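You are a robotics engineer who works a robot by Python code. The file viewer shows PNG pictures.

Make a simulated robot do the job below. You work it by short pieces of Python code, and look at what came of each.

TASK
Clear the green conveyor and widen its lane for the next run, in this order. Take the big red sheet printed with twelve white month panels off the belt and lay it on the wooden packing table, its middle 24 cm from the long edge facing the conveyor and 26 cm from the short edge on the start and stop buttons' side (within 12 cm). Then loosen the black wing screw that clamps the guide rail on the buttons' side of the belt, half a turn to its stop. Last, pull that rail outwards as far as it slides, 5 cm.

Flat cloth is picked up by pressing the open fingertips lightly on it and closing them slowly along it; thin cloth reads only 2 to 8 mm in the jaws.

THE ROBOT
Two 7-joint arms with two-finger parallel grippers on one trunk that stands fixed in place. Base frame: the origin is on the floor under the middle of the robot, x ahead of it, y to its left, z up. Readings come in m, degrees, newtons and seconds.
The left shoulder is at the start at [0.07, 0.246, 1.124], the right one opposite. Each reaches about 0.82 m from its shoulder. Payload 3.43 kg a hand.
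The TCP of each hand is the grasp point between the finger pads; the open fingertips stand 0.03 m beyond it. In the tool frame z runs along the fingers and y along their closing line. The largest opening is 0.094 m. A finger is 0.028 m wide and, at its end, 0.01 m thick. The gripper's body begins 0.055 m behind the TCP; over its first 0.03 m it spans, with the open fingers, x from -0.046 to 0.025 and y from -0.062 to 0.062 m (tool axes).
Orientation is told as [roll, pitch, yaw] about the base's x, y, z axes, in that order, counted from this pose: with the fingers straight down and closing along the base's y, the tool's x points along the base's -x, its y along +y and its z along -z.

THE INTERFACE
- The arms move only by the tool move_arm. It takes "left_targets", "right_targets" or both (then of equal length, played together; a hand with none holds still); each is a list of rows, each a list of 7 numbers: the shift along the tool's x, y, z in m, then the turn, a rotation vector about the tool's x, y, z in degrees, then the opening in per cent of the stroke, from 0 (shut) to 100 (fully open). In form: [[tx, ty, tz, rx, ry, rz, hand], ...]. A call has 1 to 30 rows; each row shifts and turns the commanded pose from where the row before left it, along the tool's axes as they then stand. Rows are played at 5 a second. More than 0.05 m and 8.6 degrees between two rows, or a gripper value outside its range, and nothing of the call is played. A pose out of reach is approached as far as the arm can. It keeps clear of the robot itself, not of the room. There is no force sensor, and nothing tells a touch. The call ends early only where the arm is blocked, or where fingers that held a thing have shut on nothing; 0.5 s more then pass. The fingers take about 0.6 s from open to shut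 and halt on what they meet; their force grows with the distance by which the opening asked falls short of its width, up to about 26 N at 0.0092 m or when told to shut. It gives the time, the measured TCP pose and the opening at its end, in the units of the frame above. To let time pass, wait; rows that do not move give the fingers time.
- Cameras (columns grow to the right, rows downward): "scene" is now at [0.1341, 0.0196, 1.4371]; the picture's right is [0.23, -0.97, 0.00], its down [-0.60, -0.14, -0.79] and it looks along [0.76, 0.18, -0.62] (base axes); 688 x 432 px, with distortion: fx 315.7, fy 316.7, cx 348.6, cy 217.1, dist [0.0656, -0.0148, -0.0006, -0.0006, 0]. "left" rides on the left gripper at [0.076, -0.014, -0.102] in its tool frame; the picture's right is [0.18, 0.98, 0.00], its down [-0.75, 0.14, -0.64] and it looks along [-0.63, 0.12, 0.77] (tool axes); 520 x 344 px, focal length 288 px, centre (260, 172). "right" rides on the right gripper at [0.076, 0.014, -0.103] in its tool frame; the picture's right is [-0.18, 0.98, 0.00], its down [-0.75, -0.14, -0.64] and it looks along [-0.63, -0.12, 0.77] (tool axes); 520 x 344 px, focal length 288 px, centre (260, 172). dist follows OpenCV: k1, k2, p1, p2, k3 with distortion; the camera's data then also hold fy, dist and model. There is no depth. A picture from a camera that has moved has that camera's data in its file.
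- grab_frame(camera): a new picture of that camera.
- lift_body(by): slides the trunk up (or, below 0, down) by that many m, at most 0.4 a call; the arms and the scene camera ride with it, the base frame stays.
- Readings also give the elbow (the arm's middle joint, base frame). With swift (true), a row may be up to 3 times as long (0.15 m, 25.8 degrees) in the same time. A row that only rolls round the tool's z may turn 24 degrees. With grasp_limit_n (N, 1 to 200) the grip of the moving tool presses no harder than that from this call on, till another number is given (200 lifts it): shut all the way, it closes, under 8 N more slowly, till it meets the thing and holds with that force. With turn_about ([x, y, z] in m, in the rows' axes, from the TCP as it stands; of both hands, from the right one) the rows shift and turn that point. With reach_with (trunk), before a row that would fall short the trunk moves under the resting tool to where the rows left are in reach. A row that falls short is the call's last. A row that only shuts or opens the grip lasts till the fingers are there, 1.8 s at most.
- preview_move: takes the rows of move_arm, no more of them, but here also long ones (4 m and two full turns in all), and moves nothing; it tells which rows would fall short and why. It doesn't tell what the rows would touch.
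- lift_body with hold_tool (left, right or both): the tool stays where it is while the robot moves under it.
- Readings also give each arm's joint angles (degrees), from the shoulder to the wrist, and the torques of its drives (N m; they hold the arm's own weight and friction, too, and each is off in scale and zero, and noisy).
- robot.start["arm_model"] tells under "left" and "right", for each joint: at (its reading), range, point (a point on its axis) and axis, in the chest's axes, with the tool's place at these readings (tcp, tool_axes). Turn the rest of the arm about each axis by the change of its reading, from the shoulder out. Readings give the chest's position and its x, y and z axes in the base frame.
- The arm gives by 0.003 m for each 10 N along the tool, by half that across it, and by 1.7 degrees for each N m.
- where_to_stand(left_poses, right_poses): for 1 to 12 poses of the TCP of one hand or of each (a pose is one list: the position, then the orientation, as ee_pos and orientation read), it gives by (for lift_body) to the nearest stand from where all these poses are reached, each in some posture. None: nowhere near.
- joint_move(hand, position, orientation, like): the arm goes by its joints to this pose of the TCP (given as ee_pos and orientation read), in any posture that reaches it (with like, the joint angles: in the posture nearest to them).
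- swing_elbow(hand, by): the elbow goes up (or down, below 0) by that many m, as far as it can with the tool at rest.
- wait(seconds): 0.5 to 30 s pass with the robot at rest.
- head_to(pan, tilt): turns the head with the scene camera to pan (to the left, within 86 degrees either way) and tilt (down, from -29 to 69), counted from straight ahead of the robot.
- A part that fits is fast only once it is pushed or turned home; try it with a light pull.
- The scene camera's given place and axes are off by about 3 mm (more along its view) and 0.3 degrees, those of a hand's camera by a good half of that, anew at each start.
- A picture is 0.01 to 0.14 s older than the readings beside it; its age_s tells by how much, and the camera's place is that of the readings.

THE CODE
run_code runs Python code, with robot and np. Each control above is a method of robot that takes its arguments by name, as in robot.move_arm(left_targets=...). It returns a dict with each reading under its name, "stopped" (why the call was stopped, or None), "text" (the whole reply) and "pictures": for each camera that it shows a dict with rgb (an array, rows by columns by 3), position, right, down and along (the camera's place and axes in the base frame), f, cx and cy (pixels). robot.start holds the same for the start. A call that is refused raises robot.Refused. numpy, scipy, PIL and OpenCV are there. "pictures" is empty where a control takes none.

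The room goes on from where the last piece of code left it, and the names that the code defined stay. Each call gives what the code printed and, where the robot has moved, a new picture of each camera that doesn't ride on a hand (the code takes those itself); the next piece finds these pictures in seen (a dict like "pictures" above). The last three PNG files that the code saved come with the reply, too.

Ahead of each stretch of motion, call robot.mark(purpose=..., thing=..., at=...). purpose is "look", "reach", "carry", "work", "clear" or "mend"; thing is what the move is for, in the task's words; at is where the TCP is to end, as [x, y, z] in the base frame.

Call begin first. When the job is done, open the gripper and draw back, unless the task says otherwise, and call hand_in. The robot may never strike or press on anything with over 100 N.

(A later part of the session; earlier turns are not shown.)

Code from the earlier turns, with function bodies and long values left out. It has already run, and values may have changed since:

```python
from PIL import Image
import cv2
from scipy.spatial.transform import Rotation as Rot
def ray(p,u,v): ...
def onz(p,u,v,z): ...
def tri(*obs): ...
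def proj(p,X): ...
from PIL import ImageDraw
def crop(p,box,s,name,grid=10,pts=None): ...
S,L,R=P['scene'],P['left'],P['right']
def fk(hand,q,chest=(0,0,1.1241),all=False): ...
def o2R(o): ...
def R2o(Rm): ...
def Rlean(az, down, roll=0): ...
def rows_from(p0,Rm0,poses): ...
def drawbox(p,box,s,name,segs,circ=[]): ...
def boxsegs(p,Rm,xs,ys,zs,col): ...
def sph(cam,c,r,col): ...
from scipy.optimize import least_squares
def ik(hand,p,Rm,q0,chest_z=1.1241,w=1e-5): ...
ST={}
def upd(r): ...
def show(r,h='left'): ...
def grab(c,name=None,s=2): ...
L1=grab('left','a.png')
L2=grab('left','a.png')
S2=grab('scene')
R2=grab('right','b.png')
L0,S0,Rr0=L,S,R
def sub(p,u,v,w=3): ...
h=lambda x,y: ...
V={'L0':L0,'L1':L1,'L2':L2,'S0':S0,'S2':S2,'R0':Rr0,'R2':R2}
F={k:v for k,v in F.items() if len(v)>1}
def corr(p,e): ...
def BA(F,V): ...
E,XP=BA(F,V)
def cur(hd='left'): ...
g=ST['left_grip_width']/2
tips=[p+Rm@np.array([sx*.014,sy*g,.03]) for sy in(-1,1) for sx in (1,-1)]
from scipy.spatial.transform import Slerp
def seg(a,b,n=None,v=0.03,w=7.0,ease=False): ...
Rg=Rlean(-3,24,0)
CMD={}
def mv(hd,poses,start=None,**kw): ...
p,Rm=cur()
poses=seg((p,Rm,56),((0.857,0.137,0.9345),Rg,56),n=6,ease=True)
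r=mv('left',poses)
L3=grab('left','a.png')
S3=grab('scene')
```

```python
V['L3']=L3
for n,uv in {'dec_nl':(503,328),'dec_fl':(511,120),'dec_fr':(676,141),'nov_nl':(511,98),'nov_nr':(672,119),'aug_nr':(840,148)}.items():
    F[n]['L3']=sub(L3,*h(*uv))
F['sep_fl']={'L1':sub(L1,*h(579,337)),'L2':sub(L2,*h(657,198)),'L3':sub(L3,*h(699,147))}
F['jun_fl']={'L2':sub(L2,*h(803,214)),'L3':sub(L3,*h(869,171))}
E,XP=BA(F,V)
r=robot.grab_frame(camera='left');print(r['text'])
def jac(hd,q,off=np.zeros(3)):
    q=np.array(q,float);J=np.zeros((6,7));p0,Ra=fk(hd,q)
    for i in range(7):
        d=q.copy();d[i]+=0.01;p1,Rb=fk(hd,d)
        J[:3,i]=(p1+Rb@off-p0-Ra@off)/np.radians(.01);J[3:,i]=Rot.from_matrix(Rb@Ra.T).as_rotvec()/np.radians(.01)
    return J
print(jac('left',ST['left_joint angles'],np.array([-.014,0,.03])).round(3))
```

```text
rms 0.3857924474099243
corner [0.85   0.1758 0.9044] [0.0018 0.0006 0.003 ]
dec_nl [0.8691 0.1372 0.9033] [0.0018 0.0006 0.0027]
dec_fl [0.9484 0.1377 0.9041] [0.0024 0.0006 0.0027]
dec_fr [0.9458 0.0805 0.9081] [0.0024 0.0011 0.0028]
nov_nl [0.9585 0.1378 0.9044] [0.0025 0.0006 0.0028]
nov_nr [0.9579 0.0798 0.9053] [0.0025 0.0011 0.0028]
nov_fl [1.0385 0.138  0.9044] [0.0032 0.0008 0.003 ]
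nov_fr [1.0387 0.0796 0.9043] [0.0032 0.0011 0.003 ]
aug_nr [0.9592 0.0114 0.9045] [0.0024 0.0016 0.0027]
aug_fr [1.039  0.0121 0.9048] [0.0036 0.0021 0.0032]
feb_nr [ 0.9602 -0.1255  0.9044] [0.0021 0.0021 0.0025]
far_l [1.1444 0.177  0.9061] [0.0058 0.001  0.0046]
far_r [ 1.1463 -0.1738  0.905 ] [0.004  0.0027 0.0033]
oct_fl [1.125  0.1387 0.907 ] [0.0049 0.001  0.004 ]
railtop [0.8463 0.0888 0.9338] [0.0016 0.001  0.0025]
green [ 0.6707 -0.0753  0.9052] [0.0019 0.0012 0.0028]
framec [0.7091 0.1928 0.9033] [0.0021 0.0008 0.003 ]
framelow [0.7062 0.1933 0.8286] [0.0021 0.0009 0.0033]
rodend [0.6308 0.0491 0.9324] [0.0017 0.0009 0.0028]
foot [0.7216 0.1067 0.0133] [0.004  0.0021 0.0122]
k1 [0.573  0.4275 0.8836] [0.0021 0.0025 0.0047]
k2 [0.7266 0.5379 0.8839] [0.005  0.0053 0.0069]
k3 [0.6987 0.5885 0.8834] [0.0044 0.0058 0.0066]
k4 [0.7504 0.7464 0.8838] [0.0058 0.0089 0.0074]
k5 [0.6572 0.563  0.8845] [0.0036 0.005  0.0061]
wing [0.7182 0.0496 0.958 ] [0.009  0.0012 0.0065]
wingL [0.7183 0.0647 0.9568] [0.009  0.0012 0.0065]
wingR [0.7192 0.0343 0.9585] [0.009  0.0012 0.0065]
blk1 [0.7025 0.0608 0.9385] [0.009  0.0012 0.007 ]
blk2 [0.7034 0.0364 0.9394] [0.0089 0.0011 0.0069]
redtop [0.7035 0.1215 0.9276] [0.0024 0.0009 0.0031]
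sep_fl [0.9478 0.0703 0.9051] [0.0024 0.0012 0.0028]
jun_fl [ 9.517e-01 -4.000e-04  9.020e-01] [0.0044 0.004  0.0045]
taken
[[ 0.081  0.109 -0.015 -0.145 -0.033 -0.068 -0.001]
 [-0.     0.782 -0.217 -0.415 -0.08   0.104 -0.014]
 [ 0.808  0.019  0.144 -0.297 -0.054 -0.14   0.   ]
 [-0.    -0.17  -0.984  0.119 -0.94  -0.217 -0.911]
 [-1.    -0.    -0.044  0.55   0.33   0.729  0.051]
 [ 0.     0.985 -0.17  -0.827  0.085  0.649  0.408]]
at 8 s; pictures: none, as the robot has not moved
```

```python
tau0=np.array([24.5,-1.2,5.1,-6.29,-0.12,-0.29,-0.08])
def force(hd,tau0,off=np.array([-.014,0,.03])):
    J=jac(hd,ST[hd+'_joint angles'],off)[:3];d=np.array(ST[hd+'_joint torques'])-tau0
    sg=np.array([.5,.5,.3,.2,.07,.07,.07])
    a=J[2]/sg
    return -(a@(d/sg))/(a@a)
for z in [0.9305,0.9285,0.9265]:
    r=mv('left',[((0.857,0.137,z),Rg,56)])
    fz=force('left',tau0);print('Fz',round(fz,1))
    if fz>2.0: break
L4=grab('left','a.png')
```

```text
t 8.2 stopped None pos [0.8559, 0.1379, 0.931] ori [0.5, 65.9, 177.4] grip 0.0525 
 q [100.0, 2.9, 56.0, 27.4, 78.4, 28.3, 36.2] tau [25.3, -0.79, 4.6, -6.12, -0.17, -0.36, -0.11] elbow [0.357, 0.2395, 1.0233] chest [-0.0002, -0.0001, 0.9888]
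 err mm [-1.1  0.9  0.5] rot deg [-0.2   0.11 -0.06]
Fz -0.3
t 8.8 stopped None pos [0.8553, 0.1371, 0.9274] ori [0.5, 65.9, 177.3] grip 0.0525 
 q [99.8, 2.9, 55.9, 27.3, 78.3, 28.1, 36.4] tau [24.73, -1.3, 4.47, -6.33, -0.17, -0.39, -0.08] elbow [0.3595, 0.2336, 1.0197] chest [-0.0002, -0.0001, 0.9888]
 err mm [-1.7  0.1 -1.1] rot deg [-0.2   0.11 -0.16]
Fz -0.3
t 9.5 stopped None pos [0.856, 0.1367, 0.9255] ori [0.4, 65.9, 177.3] grip 0.0525 
 q [99.5, 2.8, 55.9, 27.0, 78.3, 27.9, 36.4] tau [24.89, -1.3, 4.64, -6.53, -0.13, -0.34, -0.07] elbow [0.3574, 0.234, 1.0219] chest [-0.0002, -0.0001, 0.9888]
 err mm [-1.  -0.3 -1. ] rot deg [-0.16  0.11 -0.07]
Fz -0.4
at 9 s; pictures: scene, a.png
```

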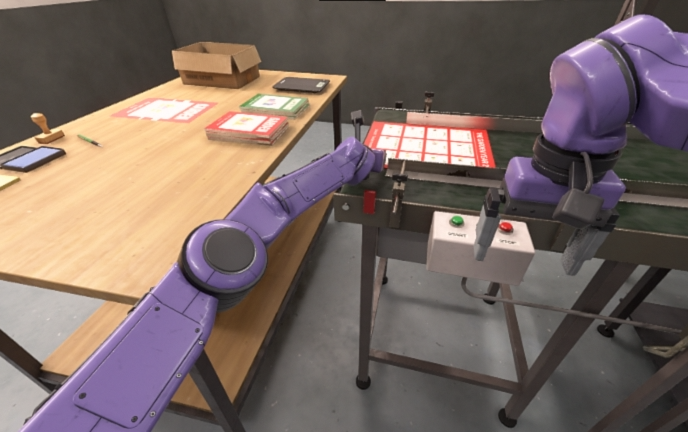

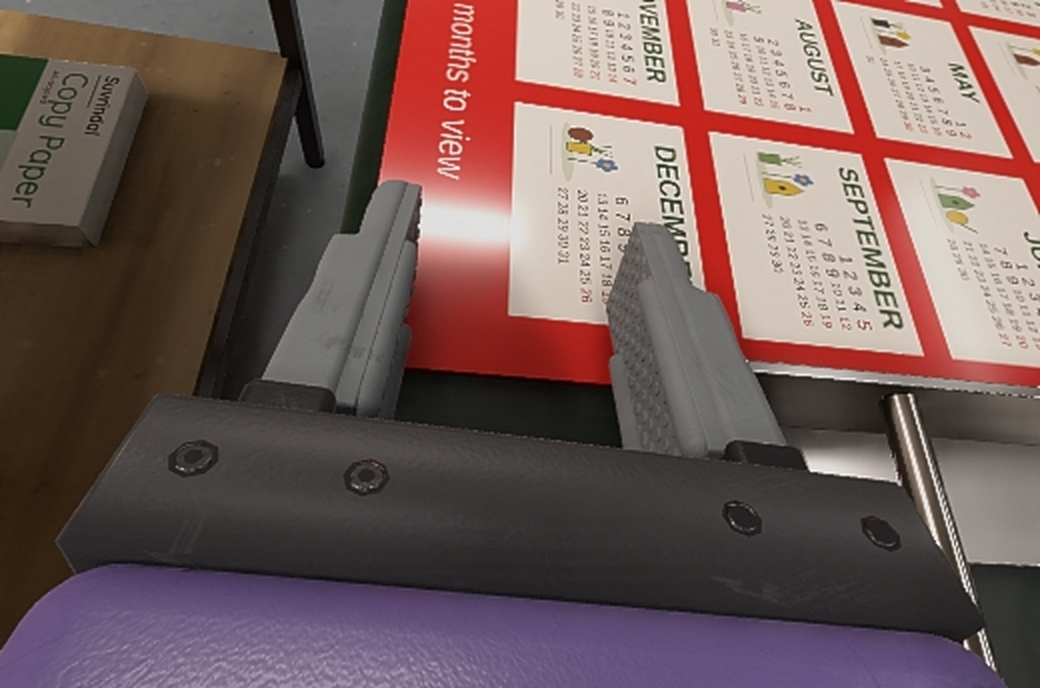

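```python
for n,uv in {'dec_nl':(508,315),'dec_fl':(514,102),'nov_nl':(515,81),'aug_nr':(854,132),'sep_fl':(707,131)}.items():
    print(n,(proj(corr(L4,E['L']),XP[n])-sub(L4,*h(*uv))).round(1),(proj(corr(L3,E['L']),XP[n])-F[n]['L3']).round(1))
```

```text
dec_nl [ 0.5 -1.2] [0.1 1. ]
dec_fl [ 0.2 -0.1] [0.2 0.8]
nov_nl [ 0.4 -0.2] [0.2 0.5]
aug_nr [-0.3 -0.6] [0.6 0.6]
sep_fl [ 0.1 -0.7] [0.6 0.6]
at 9 s; pictures: none, as the robot has not moved
```

```python
tau0=np.array([24.9,-1.2,4.6,-6.33,-0.15,-0.35,-0.08])
for z in [0.9245,0.9228,0.9212]:
    r=mv('left',[((0.857,0.137,z),Rg,56)])
    fz=force('left',tau0);print('Fz',round(fz,1))
    if fz>2.0: break
L5=grab('left','a.png')
```

```text
t 9.8 stopped None pos [0.8563, 0.1377, 0.9249] ori [0.4, 65.9, 177.3] grip 0.0525 
 q [99.4, 2.7, 55.9, 26.9, 78.3, 27.8, 36.4] tau [24.31, -1.13, 4.82, -6.3, -0.05, -0.38, -0.15] elbow [0.3573, 0.2345, 1.0197] chest [-0.0003, -0.0001, 0.9888]
 err mm [-0.7  0.7  0.4] rot deg [-0.16  0.11 -0.07]
Fz 0.2
t 10.4 stopped None pos [0.8561, 0.1377, 0.9247] ori [-0.1, 66.3, 176.9] grip 0.0525 
 q [99.2, 2.6, 55.8, 26.8, 77.9, 27.5, 36.9] tau [20.52, -1.41, 3.7, -4.86, 0.12, -0.01, -0.09] elbow [0.3586, 0.2374, 1.0192] chest [0.0006, -0.0005, 0.9887]
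 err mm [-0.9  0.7  1.9] rot deg [ 0.02 -0.3  -0.01]
Fz 4.1
at 10 s; pictures: scene, a.png
```

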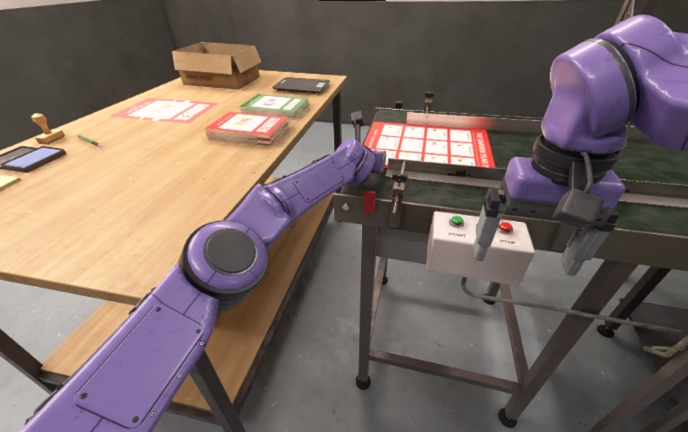

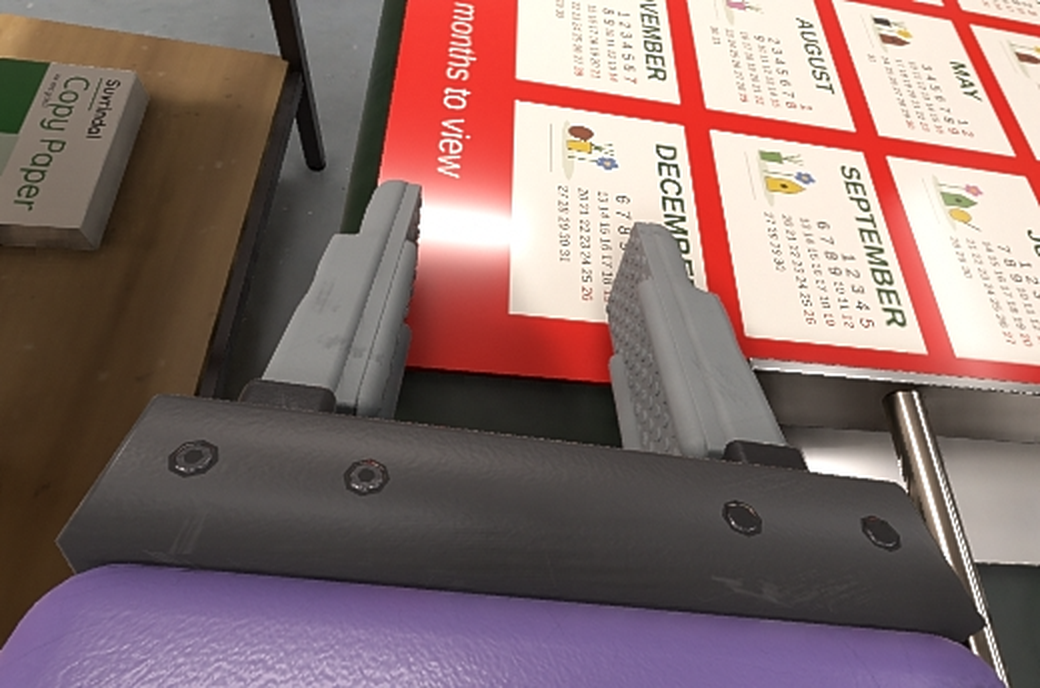

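```python
p,Rm=CMD['left']
r=mv('left',[(p,Rm,g) for g in [51,46,41,36,31]])
print(force('left',tau0))
L6=grab('left','a.png');S6=grab('scene');crop(S6,(320,100,520,200),6,'c.png',grid=10)
```

```text
t 11.8 stopped None pos [0.8539, 0.1381, 0.9274] ori [0.1, 66.7, 177.1] grip 0.0301 
 q [99.8, 3.1, 55.1, 27.9, 76.9, 27.1, 38.9] tau [16.45, -2.26, 3.66, -3.66, 0.44, 0.43, -0.07] elbow [0.3603, 0.2398, 1.0211] chest [-0.0023, -0.0014, 0.9898]
 err mm [-3.1  1.1  4.6] rot deg [-0.08 -0.7   0.01]
8.181628231739177
at 12 s; pictures: scene, a.png, c.png
```

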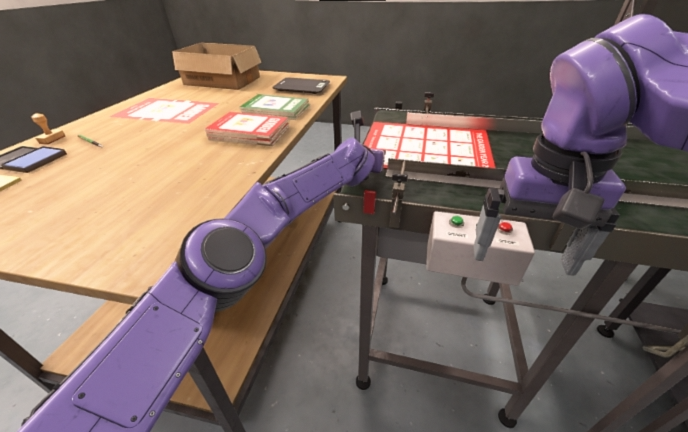

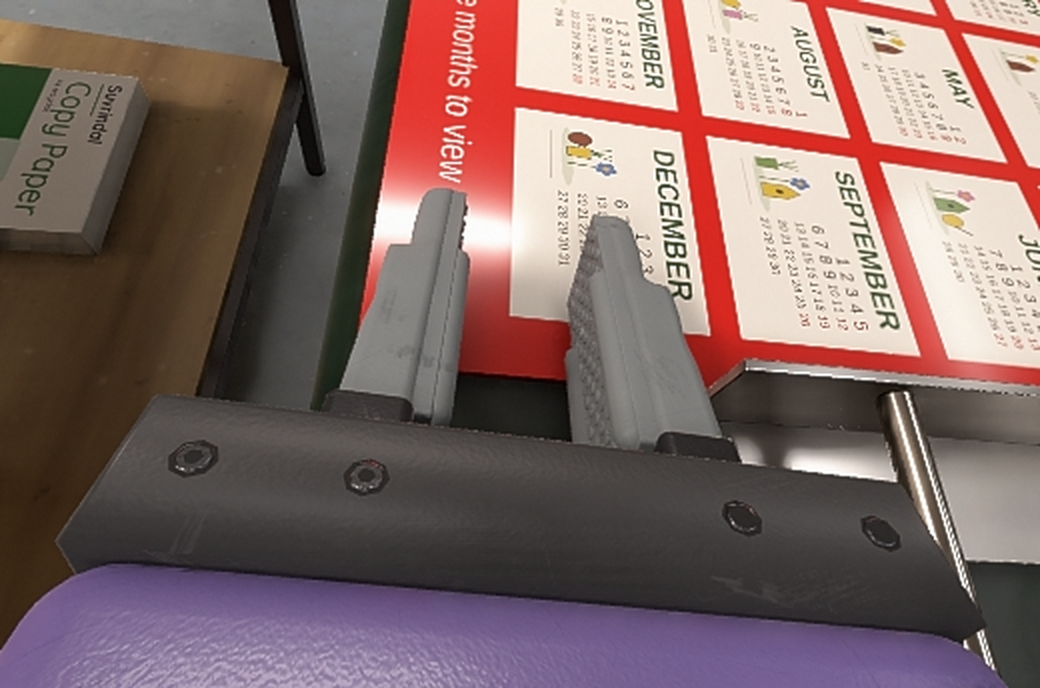

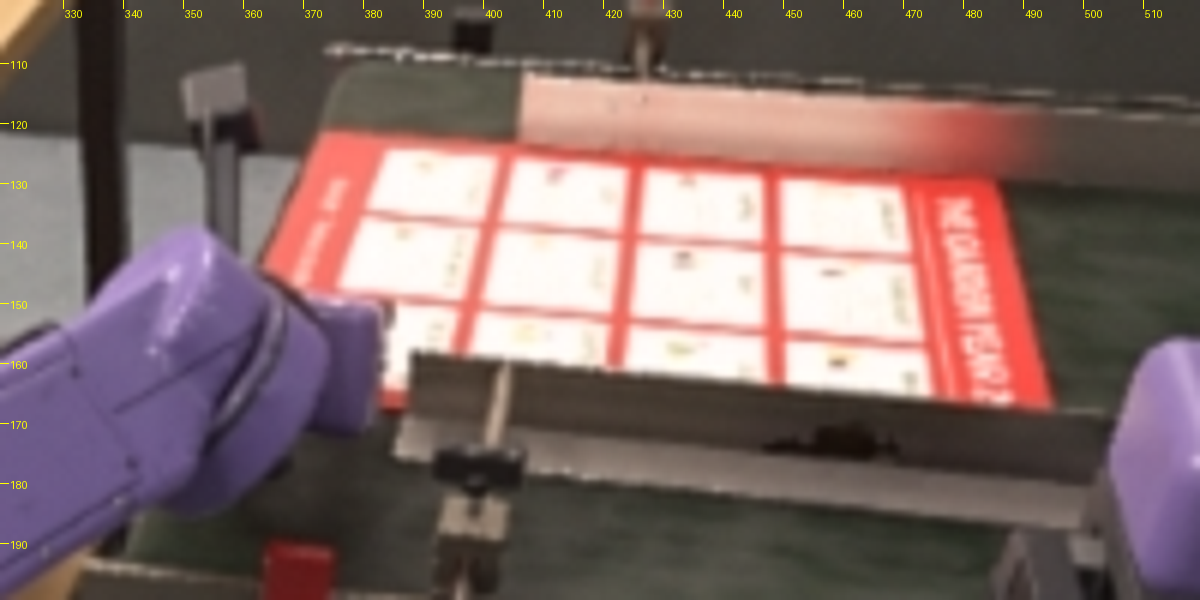

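```python
robot.mark(purpose='work',thing='big red sheet',at=[0.857,0.181,0.923])
p,Rm=CMD['left']
r=mv('left',seg((p,Rm,31),((0.857,0.181,0.923),Rg,31),n=7,ease=True))
print(force('left',tau0))
L7=grab('left','a.png');S7=grab('scene');crop(S7,(320,100,520,200),6,'c.png',grid=10)
```

```text
t 13.5 stopped stopped in row 4 (left hand): the held thing left the tool; the commanded pose is now the measured one pos [0.8553, 0.1555, 0.9282] ori [0.8, 66.9, 176.8] grip 0.0289 
 q [101.1, 6.8, 54.9, 32.3, 75.9, 25.1, 40.5] tau [22.45, -0.36, 4.9, -6.26, 0.0, 0.08, -0.11] elbow [0.3598, 0.2566, 1.0273] chest [0.0, 0.0003, 0.9878]
 err mm [ -1.7 -25.5   5.2] rot deg [-0.37 -0.88 -0.93]
time: 13.5
left_ee_pos: [0.8553, 0.1555, 0.9282]
left_orientation: [0.8, 66.9, 176.8]
left_grip_width: 0.0289
left_joint angles: [101.1, 6.8, 54.9, 32.3, 75.9, 25.1, 40.5]
left_joint torques: [22.45, -0.36, 4.9, -6.26, 0.0, 0.08, -0.11]
left_elbow: [0.3598, 0.2566, 1.0273]
right_ee_pos: [0.4728, -0.1276, 1.0311]
right_orientation: [0.0, 0.0, 0.0]
right_grip_width: 0.0938
right_joint angles: [147.3, 27.6, 54.2, 91.6, 103.8, 107.8, -167.4]
right_joint torques: [17.83, 0.3, 3.57, -4.89, -0.09, 0.11, 0.05]
right_elbow: [0.2285, -0.3582, 1.2062]
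left joints allow a turn about the tool's z of: [210.0, -140.0]
trunk travel left (down, up): [-0.569, 0.271]
chest position: [0.0, 0.0003, 0.9878]
chest axes: [[1.0, 0.0014, 0.0002], [-0.0014, 1.0, -0.0001], [-0.0002, 0.0001, 1.0]]
head pan, tilt: [13.1, 38.2]
stopped in row 4 (left hand): the held thing left the tool; the commanded pose is now the measured one
2.2233486150270947
at 13 s; pictures: scene, a.png, c.png
```

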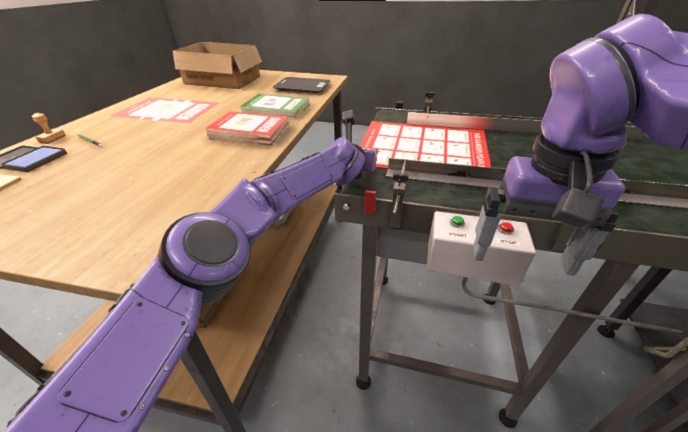

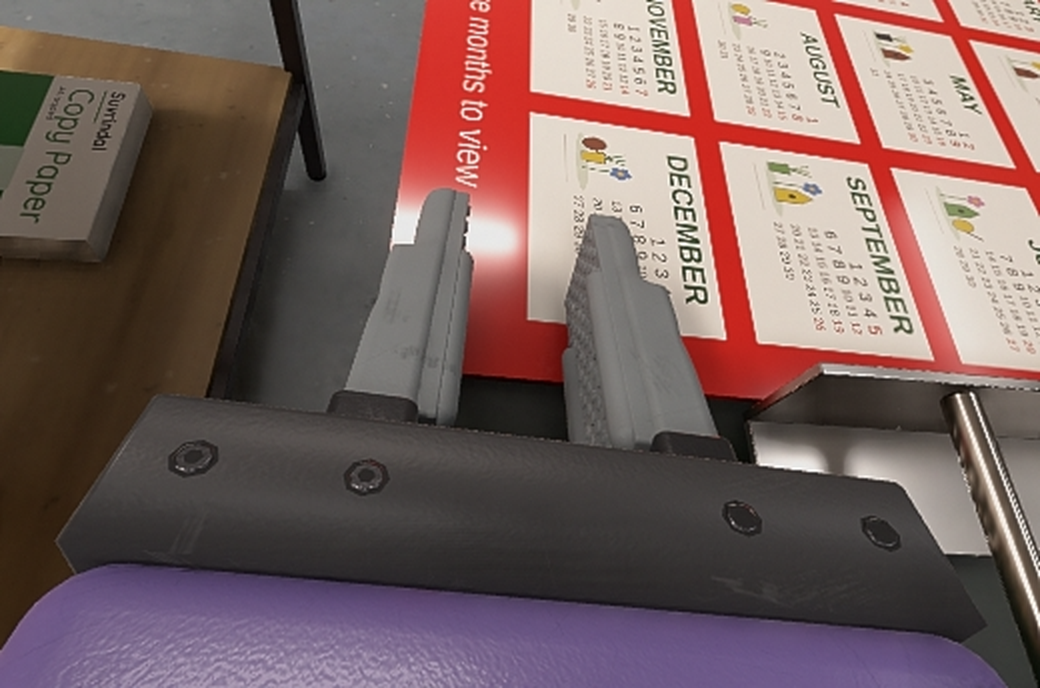

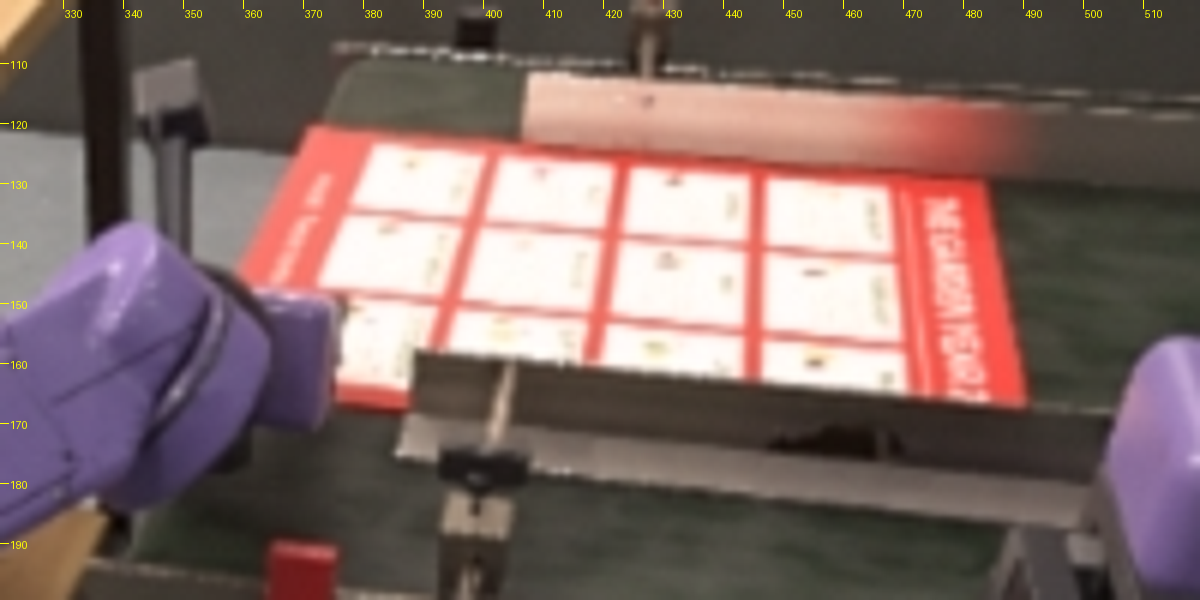

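```python
p,Rm=cur()
a=((0.857,0.156,0.9245),Rg,31)
r=mv('left',[a]+seg(a,((0.857,0.183,0.9245),Rg,31),n=5,ease=True))
print(force('left',tau0))
L8=grab('left','a.png');S8=grab('scene');crop(S8,(320,100,520,200),6,'c.png',grid=10)
```

```text
t 15.3 stopped None pos [0.8553, 0.179, 0.9284] ori [1.1, 66.5, 177.7] grip 0.0304 
 q [100.7, 9.3, 56.5, 32.3, 78.4, 24.9, 36.0] tau [17.09, 2.83, 2.07, -6.73, -0.2, 0.86, -0.4] elbow [0.3579, 0.2676, 1.0265] chest [-0.0013, -0.0017, 0.9892]
 err mm [-1.7 -4.   3.9] rot deg [-0.47 -0.48 -0.31]
6.447976318558217
at 15 s; pictures: scene, a.png, c.png
```

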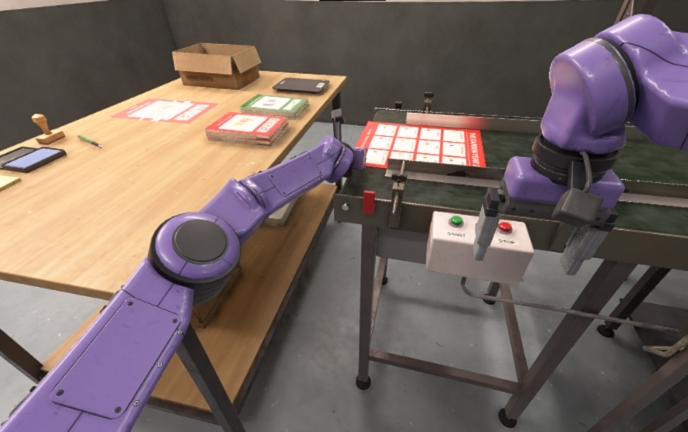

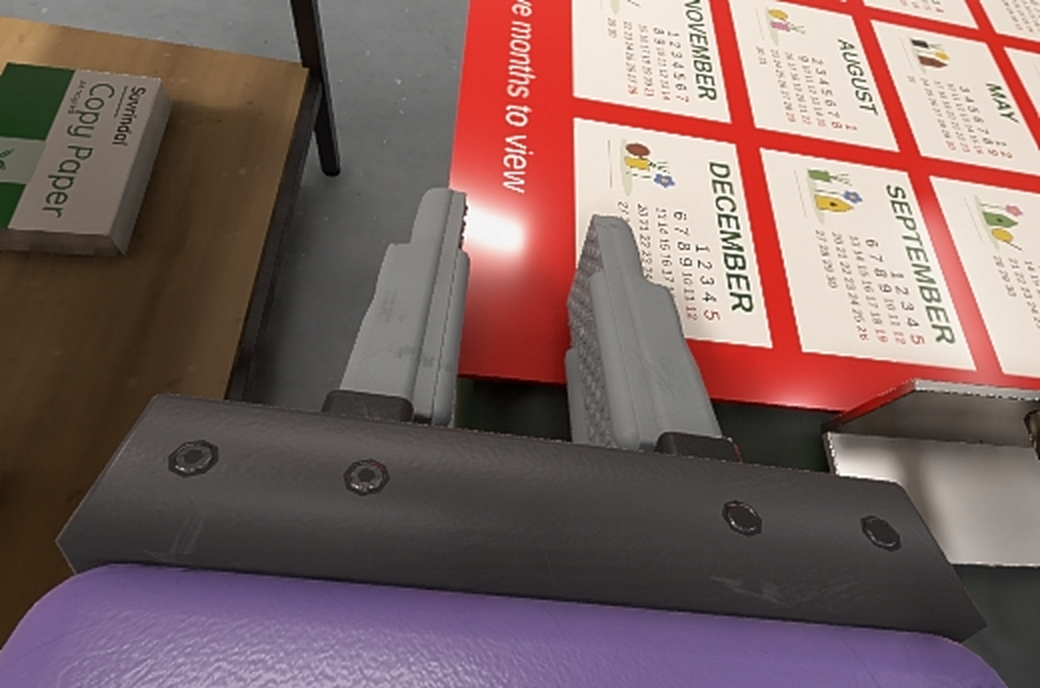

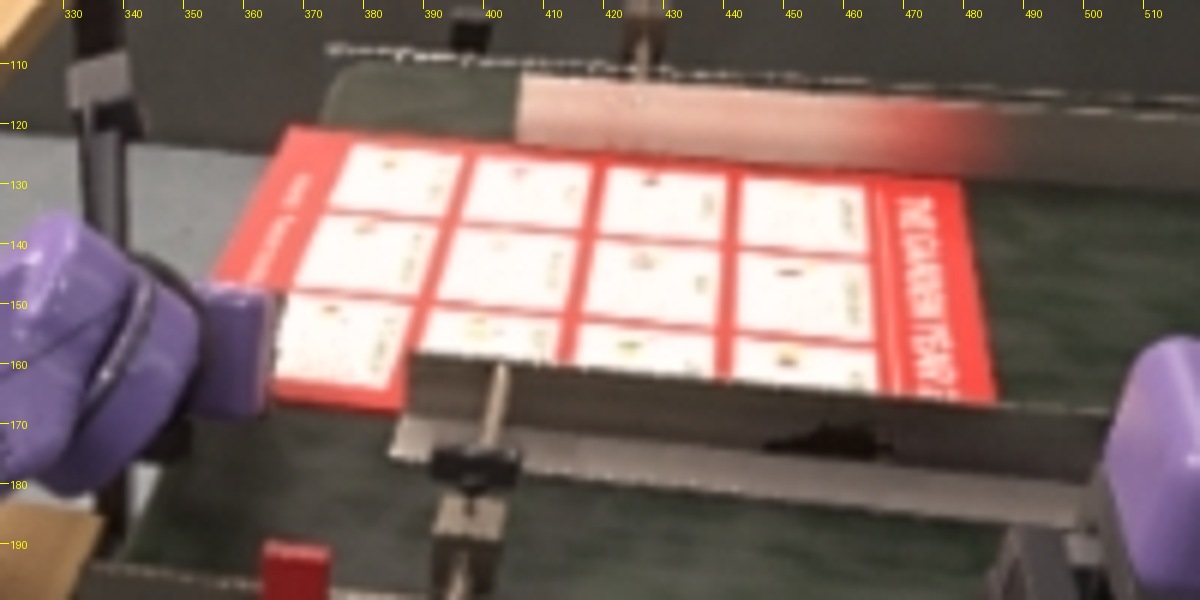

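```python
def projN(p,X):
    X=np.asarray(X,float)-p['position']
    c=np.stack([X@p['right'],X@p['down'],X@p['along']],-1)
    x=c[...,0]/c[...,2];y=c[...,1]/c[...,2]
    if p.get('dist') is not None:
        k1,k2,p1,p2,k3=p['dist'];r2=x*x+y*y;f=1+k1*r2+k2*r2*r2
        x,y=x*f+2*p1*x*y+p2*(r2+2*x*x),y*f+p1*(r2+2*y*y)+2*p2*x*y
    return np.stack([p['cx']+p['f']*x,p['cy']+p.get('fy',p['f'])*y],-1)
def top(p,z,xr,yr,res=0.0005,step=0.02):
    xs=np.arange(xr[1],xr[0],-res);ys=np.arange(yr[1],yr[0],-res)
    X,Y=np.meshgrid(xs,ys,indexing='ij');uv=projN(p,np.stack([X,Y,np.full_like(X,z)],-1)).astype(np.float32)
    im=Image.fromarray(cv2.remap(p['rgb'],uv[...,0],uv[...,1],cv2.INTER_CUBIC));d=ImageDraw.Draw(im)
    if step:
      for x in np.arange(np.ceil(xr[0]/step)*step,xr[1],step):
        v=(xr[1]-x)/res;d.line([(0,v),(8,v)],fill='yellow');d.text((10,v-5),'%.2f'%x,fill='yellow')
      for y in np.arange(np.ceil(yr[0]/step)*step,yr[1],step):
        u=(yr[1]-y)/res;d.line([(u,0),(u,8)],fill='yellow');d.text((u-10,10),'%.2f'%y,fill='yellow')
    return im
def hcat(ims):
    W=sum(i.width for i in ims);o=Image.new('RGB',(W,max(i.height for i in ims)));x=0
    for i in ims:o.paste(i,(x,0));x+=i.width
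    return o
cL=lambda p:corr(p,E['L']);cS=lambda p:corr(p,E['S']);cR=lambda p:corr(p,E['R'])
hcat([top(cL(p),0.9035,(0.82,1.03),(0.02,0.23),0.0004) for p in (L2,L4,L8)]).save('a.png')
hcat([top(cL(p),0.9035,(0.82,1.03),(0.02,0.23),0.0004) for p in (L5,L6,L7)]).save('b.png')
crop(L8,(190,110,440,240),6,'c.png')
```

```text
at 15 s; pictures: a.png, b.png, c.png
```

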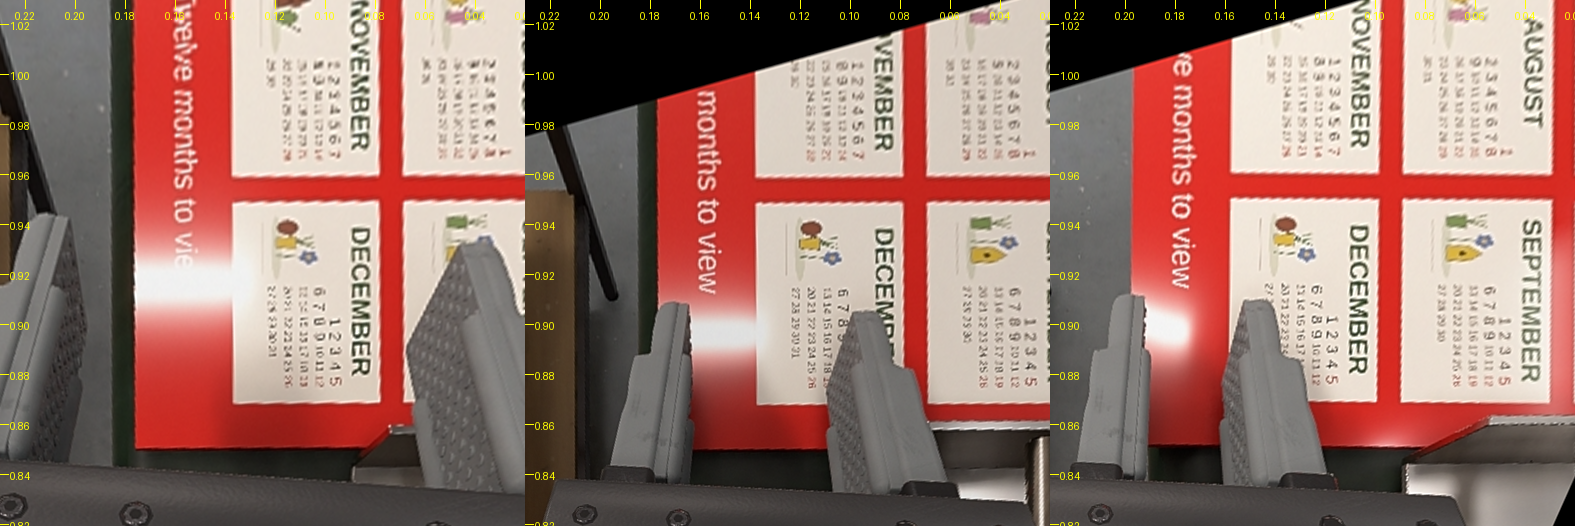

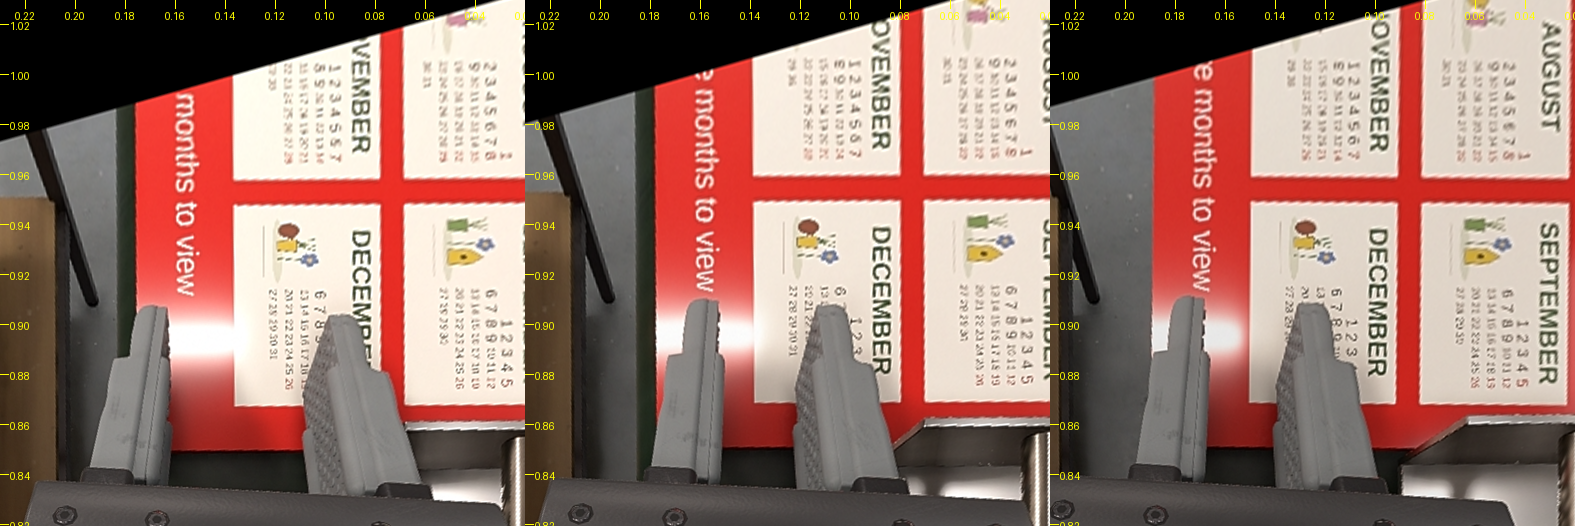

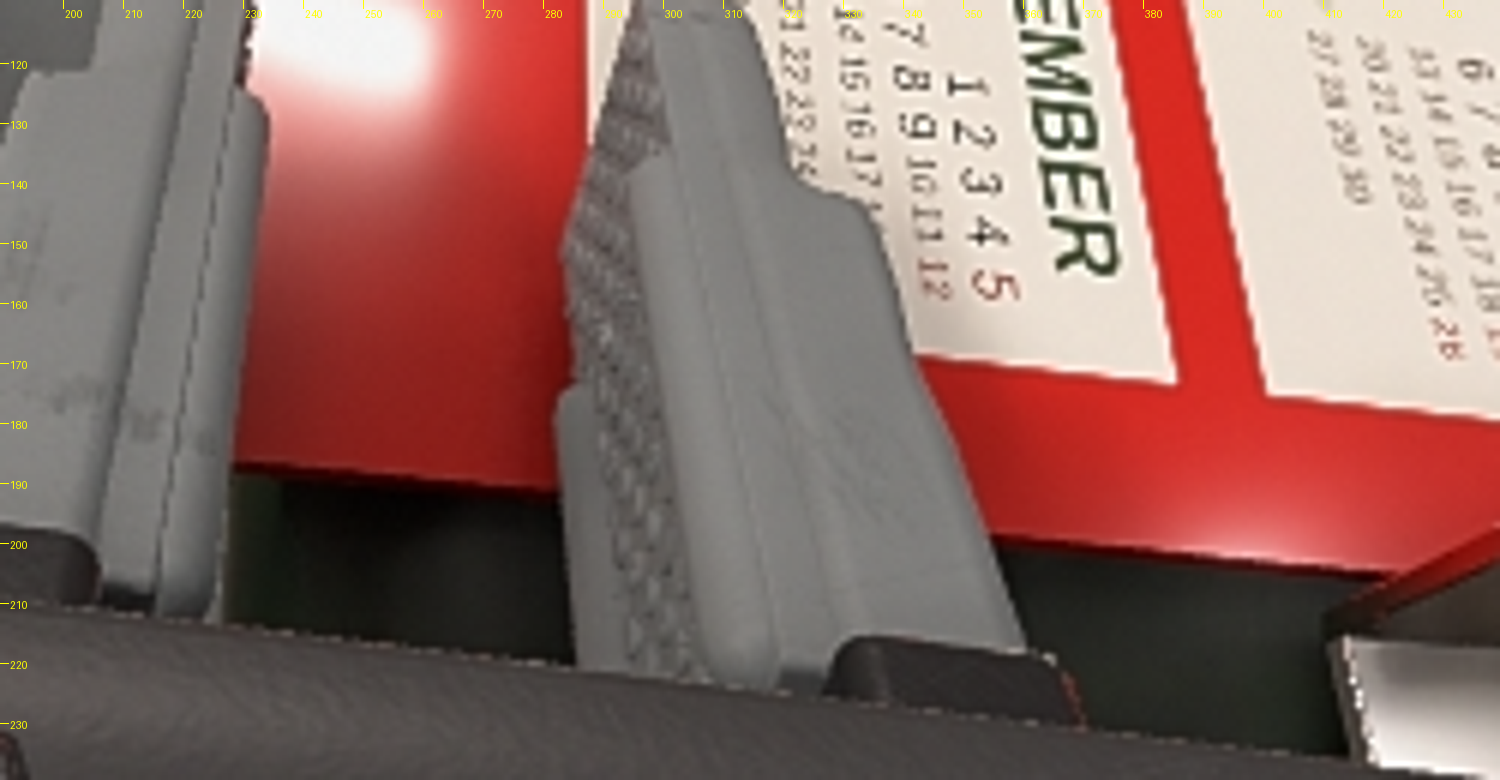

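```python
def sheetfit(p,dy,verbose=True,z=0.9035):
    p=cL(p)
    xs=[0.8688,0.9490,0.9590];ys=[0.1373,0.0790,0.0692,0.0108,0.001]
    M=[];U=[]
    for x in xs:
        for y in ys:
            uv=proj(p,[x,y+dy,z])
            if not(5<uv[0]<514 and 5<uv[1]<335): continue
            g=p['rgb'][:,:,1].astype(np.float32)
            c=cv2.cornerSubPix(g,np.array([[uv]],np.float32),(5,5),(-1,-1),(3,40,0.01))[0,0]
            pt=p['rgb'][int(c[1])-4:int(c[1])+5,int(c[0])-4:int(c[0])+5].astype(int)
            fr=((pt[...,0]-pt[...,1])>80).mean()
            if np.linalg.norm(c-uv)<6 and 0.5<fr<0.9 and np.linalg.norm(c-uv)>1e-3: M.append([x,y,0]);U.append(c)
    M=np.array(M);U=np.array(U);c0=np.array([0.88,0.12,0])
    f=lambda v:(projN(p,Rot.from_rotvec([0,0,v[3]]).apply(M-c0)+c0+v[:3])-U).ravel()
    s=least_squares(f,[0,dy,z,0],loss='soft_l1',f_scale=0.5)
    print(len(M),s.x.round(4),'rms',np.sqrt(np.mean(s.fun**2)).round(2))
for p,dy in [(L2,0),(L3,0),(L4,0),(L5,0),(L6,0.001),(L7,0.012),(L8,0.02)]: sheetfit(p,dy)
```

```text
13 [-6.000e-04 -4.000e-04  9.047e-01  7.100e-03] rms 0.27
12 [6.000e-04 0.000e+00 9.038e-01 6.900e-03] rms 0.2
13 [-1.000e-03  3.000e-04  9.046e-01  5.800e-03] rms 0.19
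14 [-1.000e-03 -9.000e-04  9.038e-01  5.600e-03] rms 0.35
15 [1.000e-04 1.300e-03 9.041e-01 5.800e-03] rms 0.23
14 [-3.000e-04  1.330e-02  9.042e-01 -7.900e-03] rms 0.52
14 [-1.000e-04  2.160e-02  9.053e-01 -7.300e-03] rms 0.19
at 15 s; pictures: none, as the robot has not moved
```

```python
def camT(p): return np.array(p['position']),np.c_[p['right'],p['down'],p['along']]
HC={}
for hd,p0 in [('left',L0),('right',Rr0)]:
    c,A=camT(p0);pt=np.array(robot.start[hd+'_ee_pos']);Rt=o2R(robot.start[hd+'_orientation'])
    HC[hd]=(A.T@(pt-c),A.T@Rt)
def tcp_from(p,hd='left'):
    c,A=camT(p);return c+A@HC[hd][0],Rot.from_matrix(A@HC[hd][1]).as_matrix()
L9=grab('left','a.png')
for p in (L3,L4,L5,L6,L7,L8,L9):
    t,Rt=tcp_from(p);print(t.round(4),R2o(Rt).round(1),(t+Rt@[-.014,0,.03]).round(4))
sheetfit(L9,0.021)
```

```text
[0.8576 0.1363 0.9347] [1.00e-01 6.57e+01 1.77e+02] [0.8791 0.1351 0.9096]
[0.8556 0.1368 0.928 ] [1.00e-01 6.57e+01 1.77e+02] [0.8771 0.1356 0.9029]
[0.8555 0.1356 0.926 ] [ -0.2  66.1 176.7] [0.8772 0.1344 0.901 ]
[0.8555 0.1383 0.9291] [ -0.2  66.6 176.8] [0.8774 0.1371 0.9043]
[0.8561 0.1556 0.9291] [  0.4  66.9 176.6] [0.8781 0.1541 0.9044]
[0.857  0.1781 0.93  ] [  0.9  66.3 177.6] [0.8788 0.1767 0.9052]
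[0.857  0.1781 0.93  ] [  0.9  66.3 177.6] [0.8788 0.1767 0.9052]
14 [-1.000e-04  2.160e-02  9.053e-01 -7.300e-03] rms 0.19
at 15 s; pictures: a.png
```

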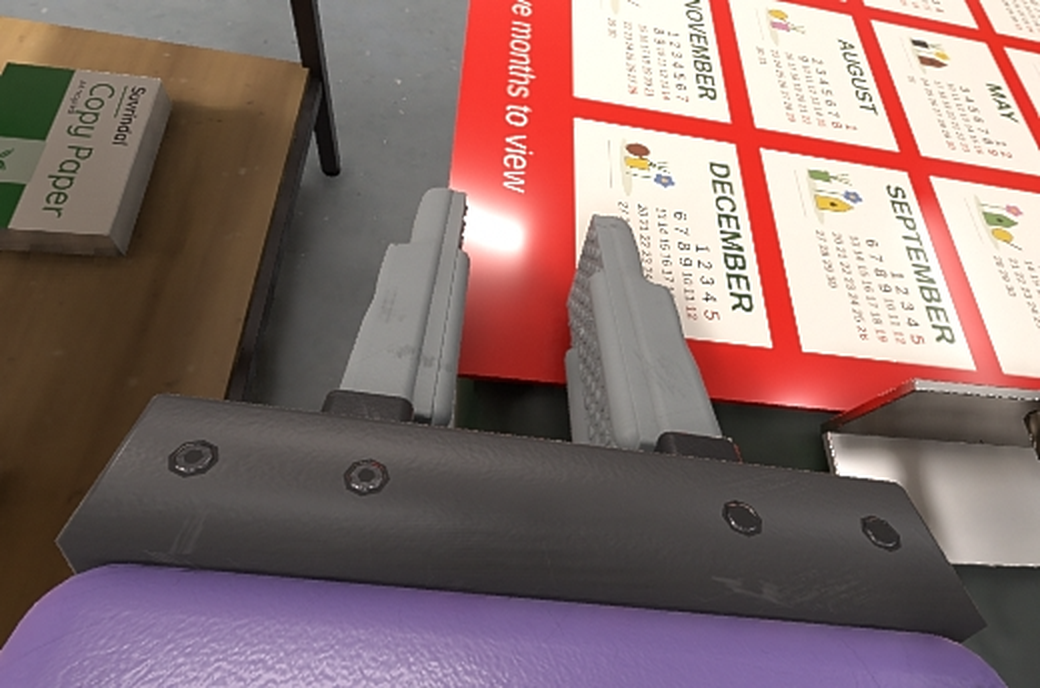

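```python
robot.mark(purpose='work',thing='big red sheet',at=[0.857,0.186,0.924])
poses=[((0.857,0.178,0.934),Rg,31),((0.857,0.168,0.939),Rg,31),((0.857,0.15,0.94),Rg,31),((0.857,0.133,0.938),Rg,31),((0.857,0.127,0.934),Rg,31),((0.857,0.127,0.929),Rg,31),((0.857,0.127,0.9255),Rg,31)]
r=mv('left',poses)
print(force('left',tau0))
L10=grab('left','a.png');sheetfit(L10,0.021);print(tcp_from(L10)[0])
```

```text
t 17.1 stopped None pos [0.8581, 0.1273, 0.9282] ori [0.0, 66.4, 177.2] grip 0.0292 
 q [97.7, -0.4, 57.4, 21.8, 79.3, 28.6, 33.2] tau [20.1, -1.05, 2.98, -3.83, 0.14, 0.24, -0.15] elbow [0.3599, 0.2233, 1.0102] chest [-0.0001, 0.0, 0.9888]
 err mm [1.1 0.3 2.7] rot deg [-0.02 -0.4   0.2 ]
5.853453174236243
12 [ 1.000e-04  2.090e-02  9.033e-01 -1.020e-02] rms 0.2
[0.8581161  0.12592523 0.9287785 ]
at 17 s; pictures: scene, a.png
```

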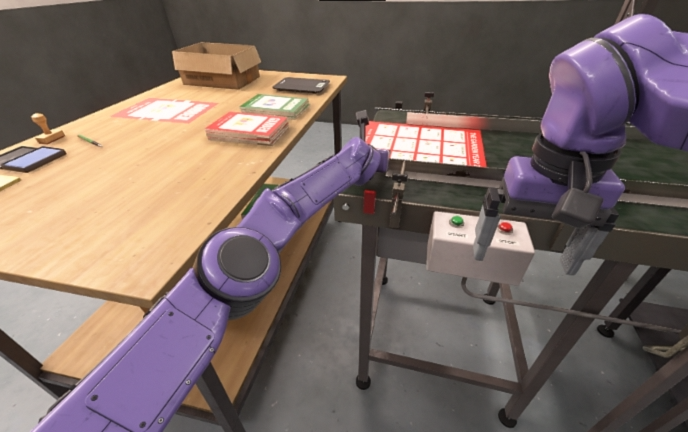

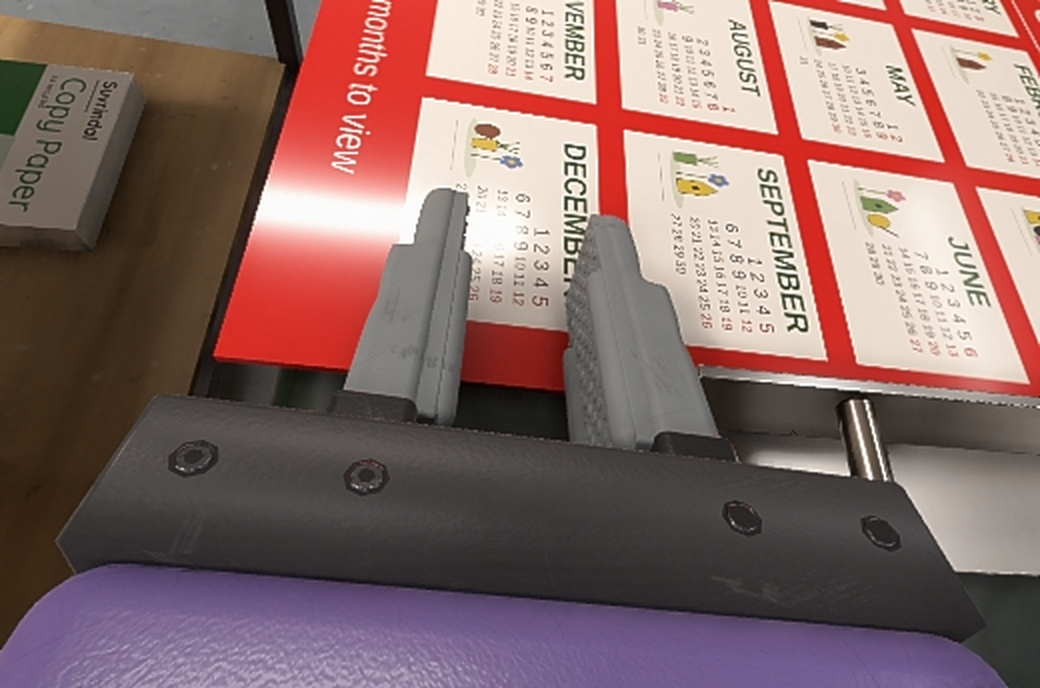

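```python
p,Rm=CMD['left']
r=mv('left',seg((p,Rm,31),((0.857,0.155,0.9255),Rg,31),n=4))
print(force('left',tau0))
L11=grab('left','a.png');print(tcp_from(L11)[0])
hcat([top(cL(p),0.9035,(0.82,1.03),(0.05,0.28),0.0004) for p in (L10,L11)]).save('b.png')
```

```text
t 18.7 stopped stopped in row 3 (left hand): the held thing left the tool; the commanded pose is now the measured one pos [0.8561, 0.1439, 0.9277] ori [0.5, 66.6, 177.2] grip 0.0291 
 q [99.4, 3.4, 56.4, 27.2, 77.6, 27.0, 36.7] tau [23.91, -0.24, 4.24, -6.13, -0.11, -0.02, -0.17] elbow [0.358, 0.2408, 1.0213] chest [0.0003, 0.0002, 0.9886]
 err mm [ -0.9 -11.1   2.2] rot deg [-0.23 -0.59 -0.26]
time: 18.7
left_ee_pos: [0.8561, 0.1439, 0.9277]
left_orientation: [0.5, 66.6, 177.2]
left_grip_width: 0.0291
left_joint angles: [99.4, 3.4, 56.4, 27.2, 77.6, 27.0, 36.7]
left_joint torques: [23.91, -0.24, 4.24, -6.13, -0.11, -0.02, -0.17]
left_elbow: [0.358, 0.2408, 1.0213]
right_ee_pos: [0.4713, -0.1279, 1.0328]
right_orientation: [0.1, 0.0, -0.1]
right_grip_width: 0.0938
right_joint angles: [147.3, 27.6, 54.3, 91.6, 103.7, 107.9, -167.4]
right_joint torques: [17.3, -0.52, 3.81, -4.73, -0.05, 0.04, 0.02]
right_elbow: [0.2302, -0.3586, 1.2057]
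left joints allow a turn about the tool's z of: [210.0, -140.0]
trunk travel left (down, up): [-0.569, 0.271]
chest position: [0.0003, 0.0002, 0.9886]
chest axes: [[1.0, 0.0007, 0.0003], [-0.0007, 1.0, 0.0], [-0.0003, 0.0, 1.0]]
head pan, tilt: [13.1, 38.2]
stopped in row 3 (left hand): the held thing left the tool; the commanded pose is now the measured one
1.5689422441653844
[0.8576092  0.1425907  0.92995425]
at 19 s; pictures: scene, a.png, b.png
```

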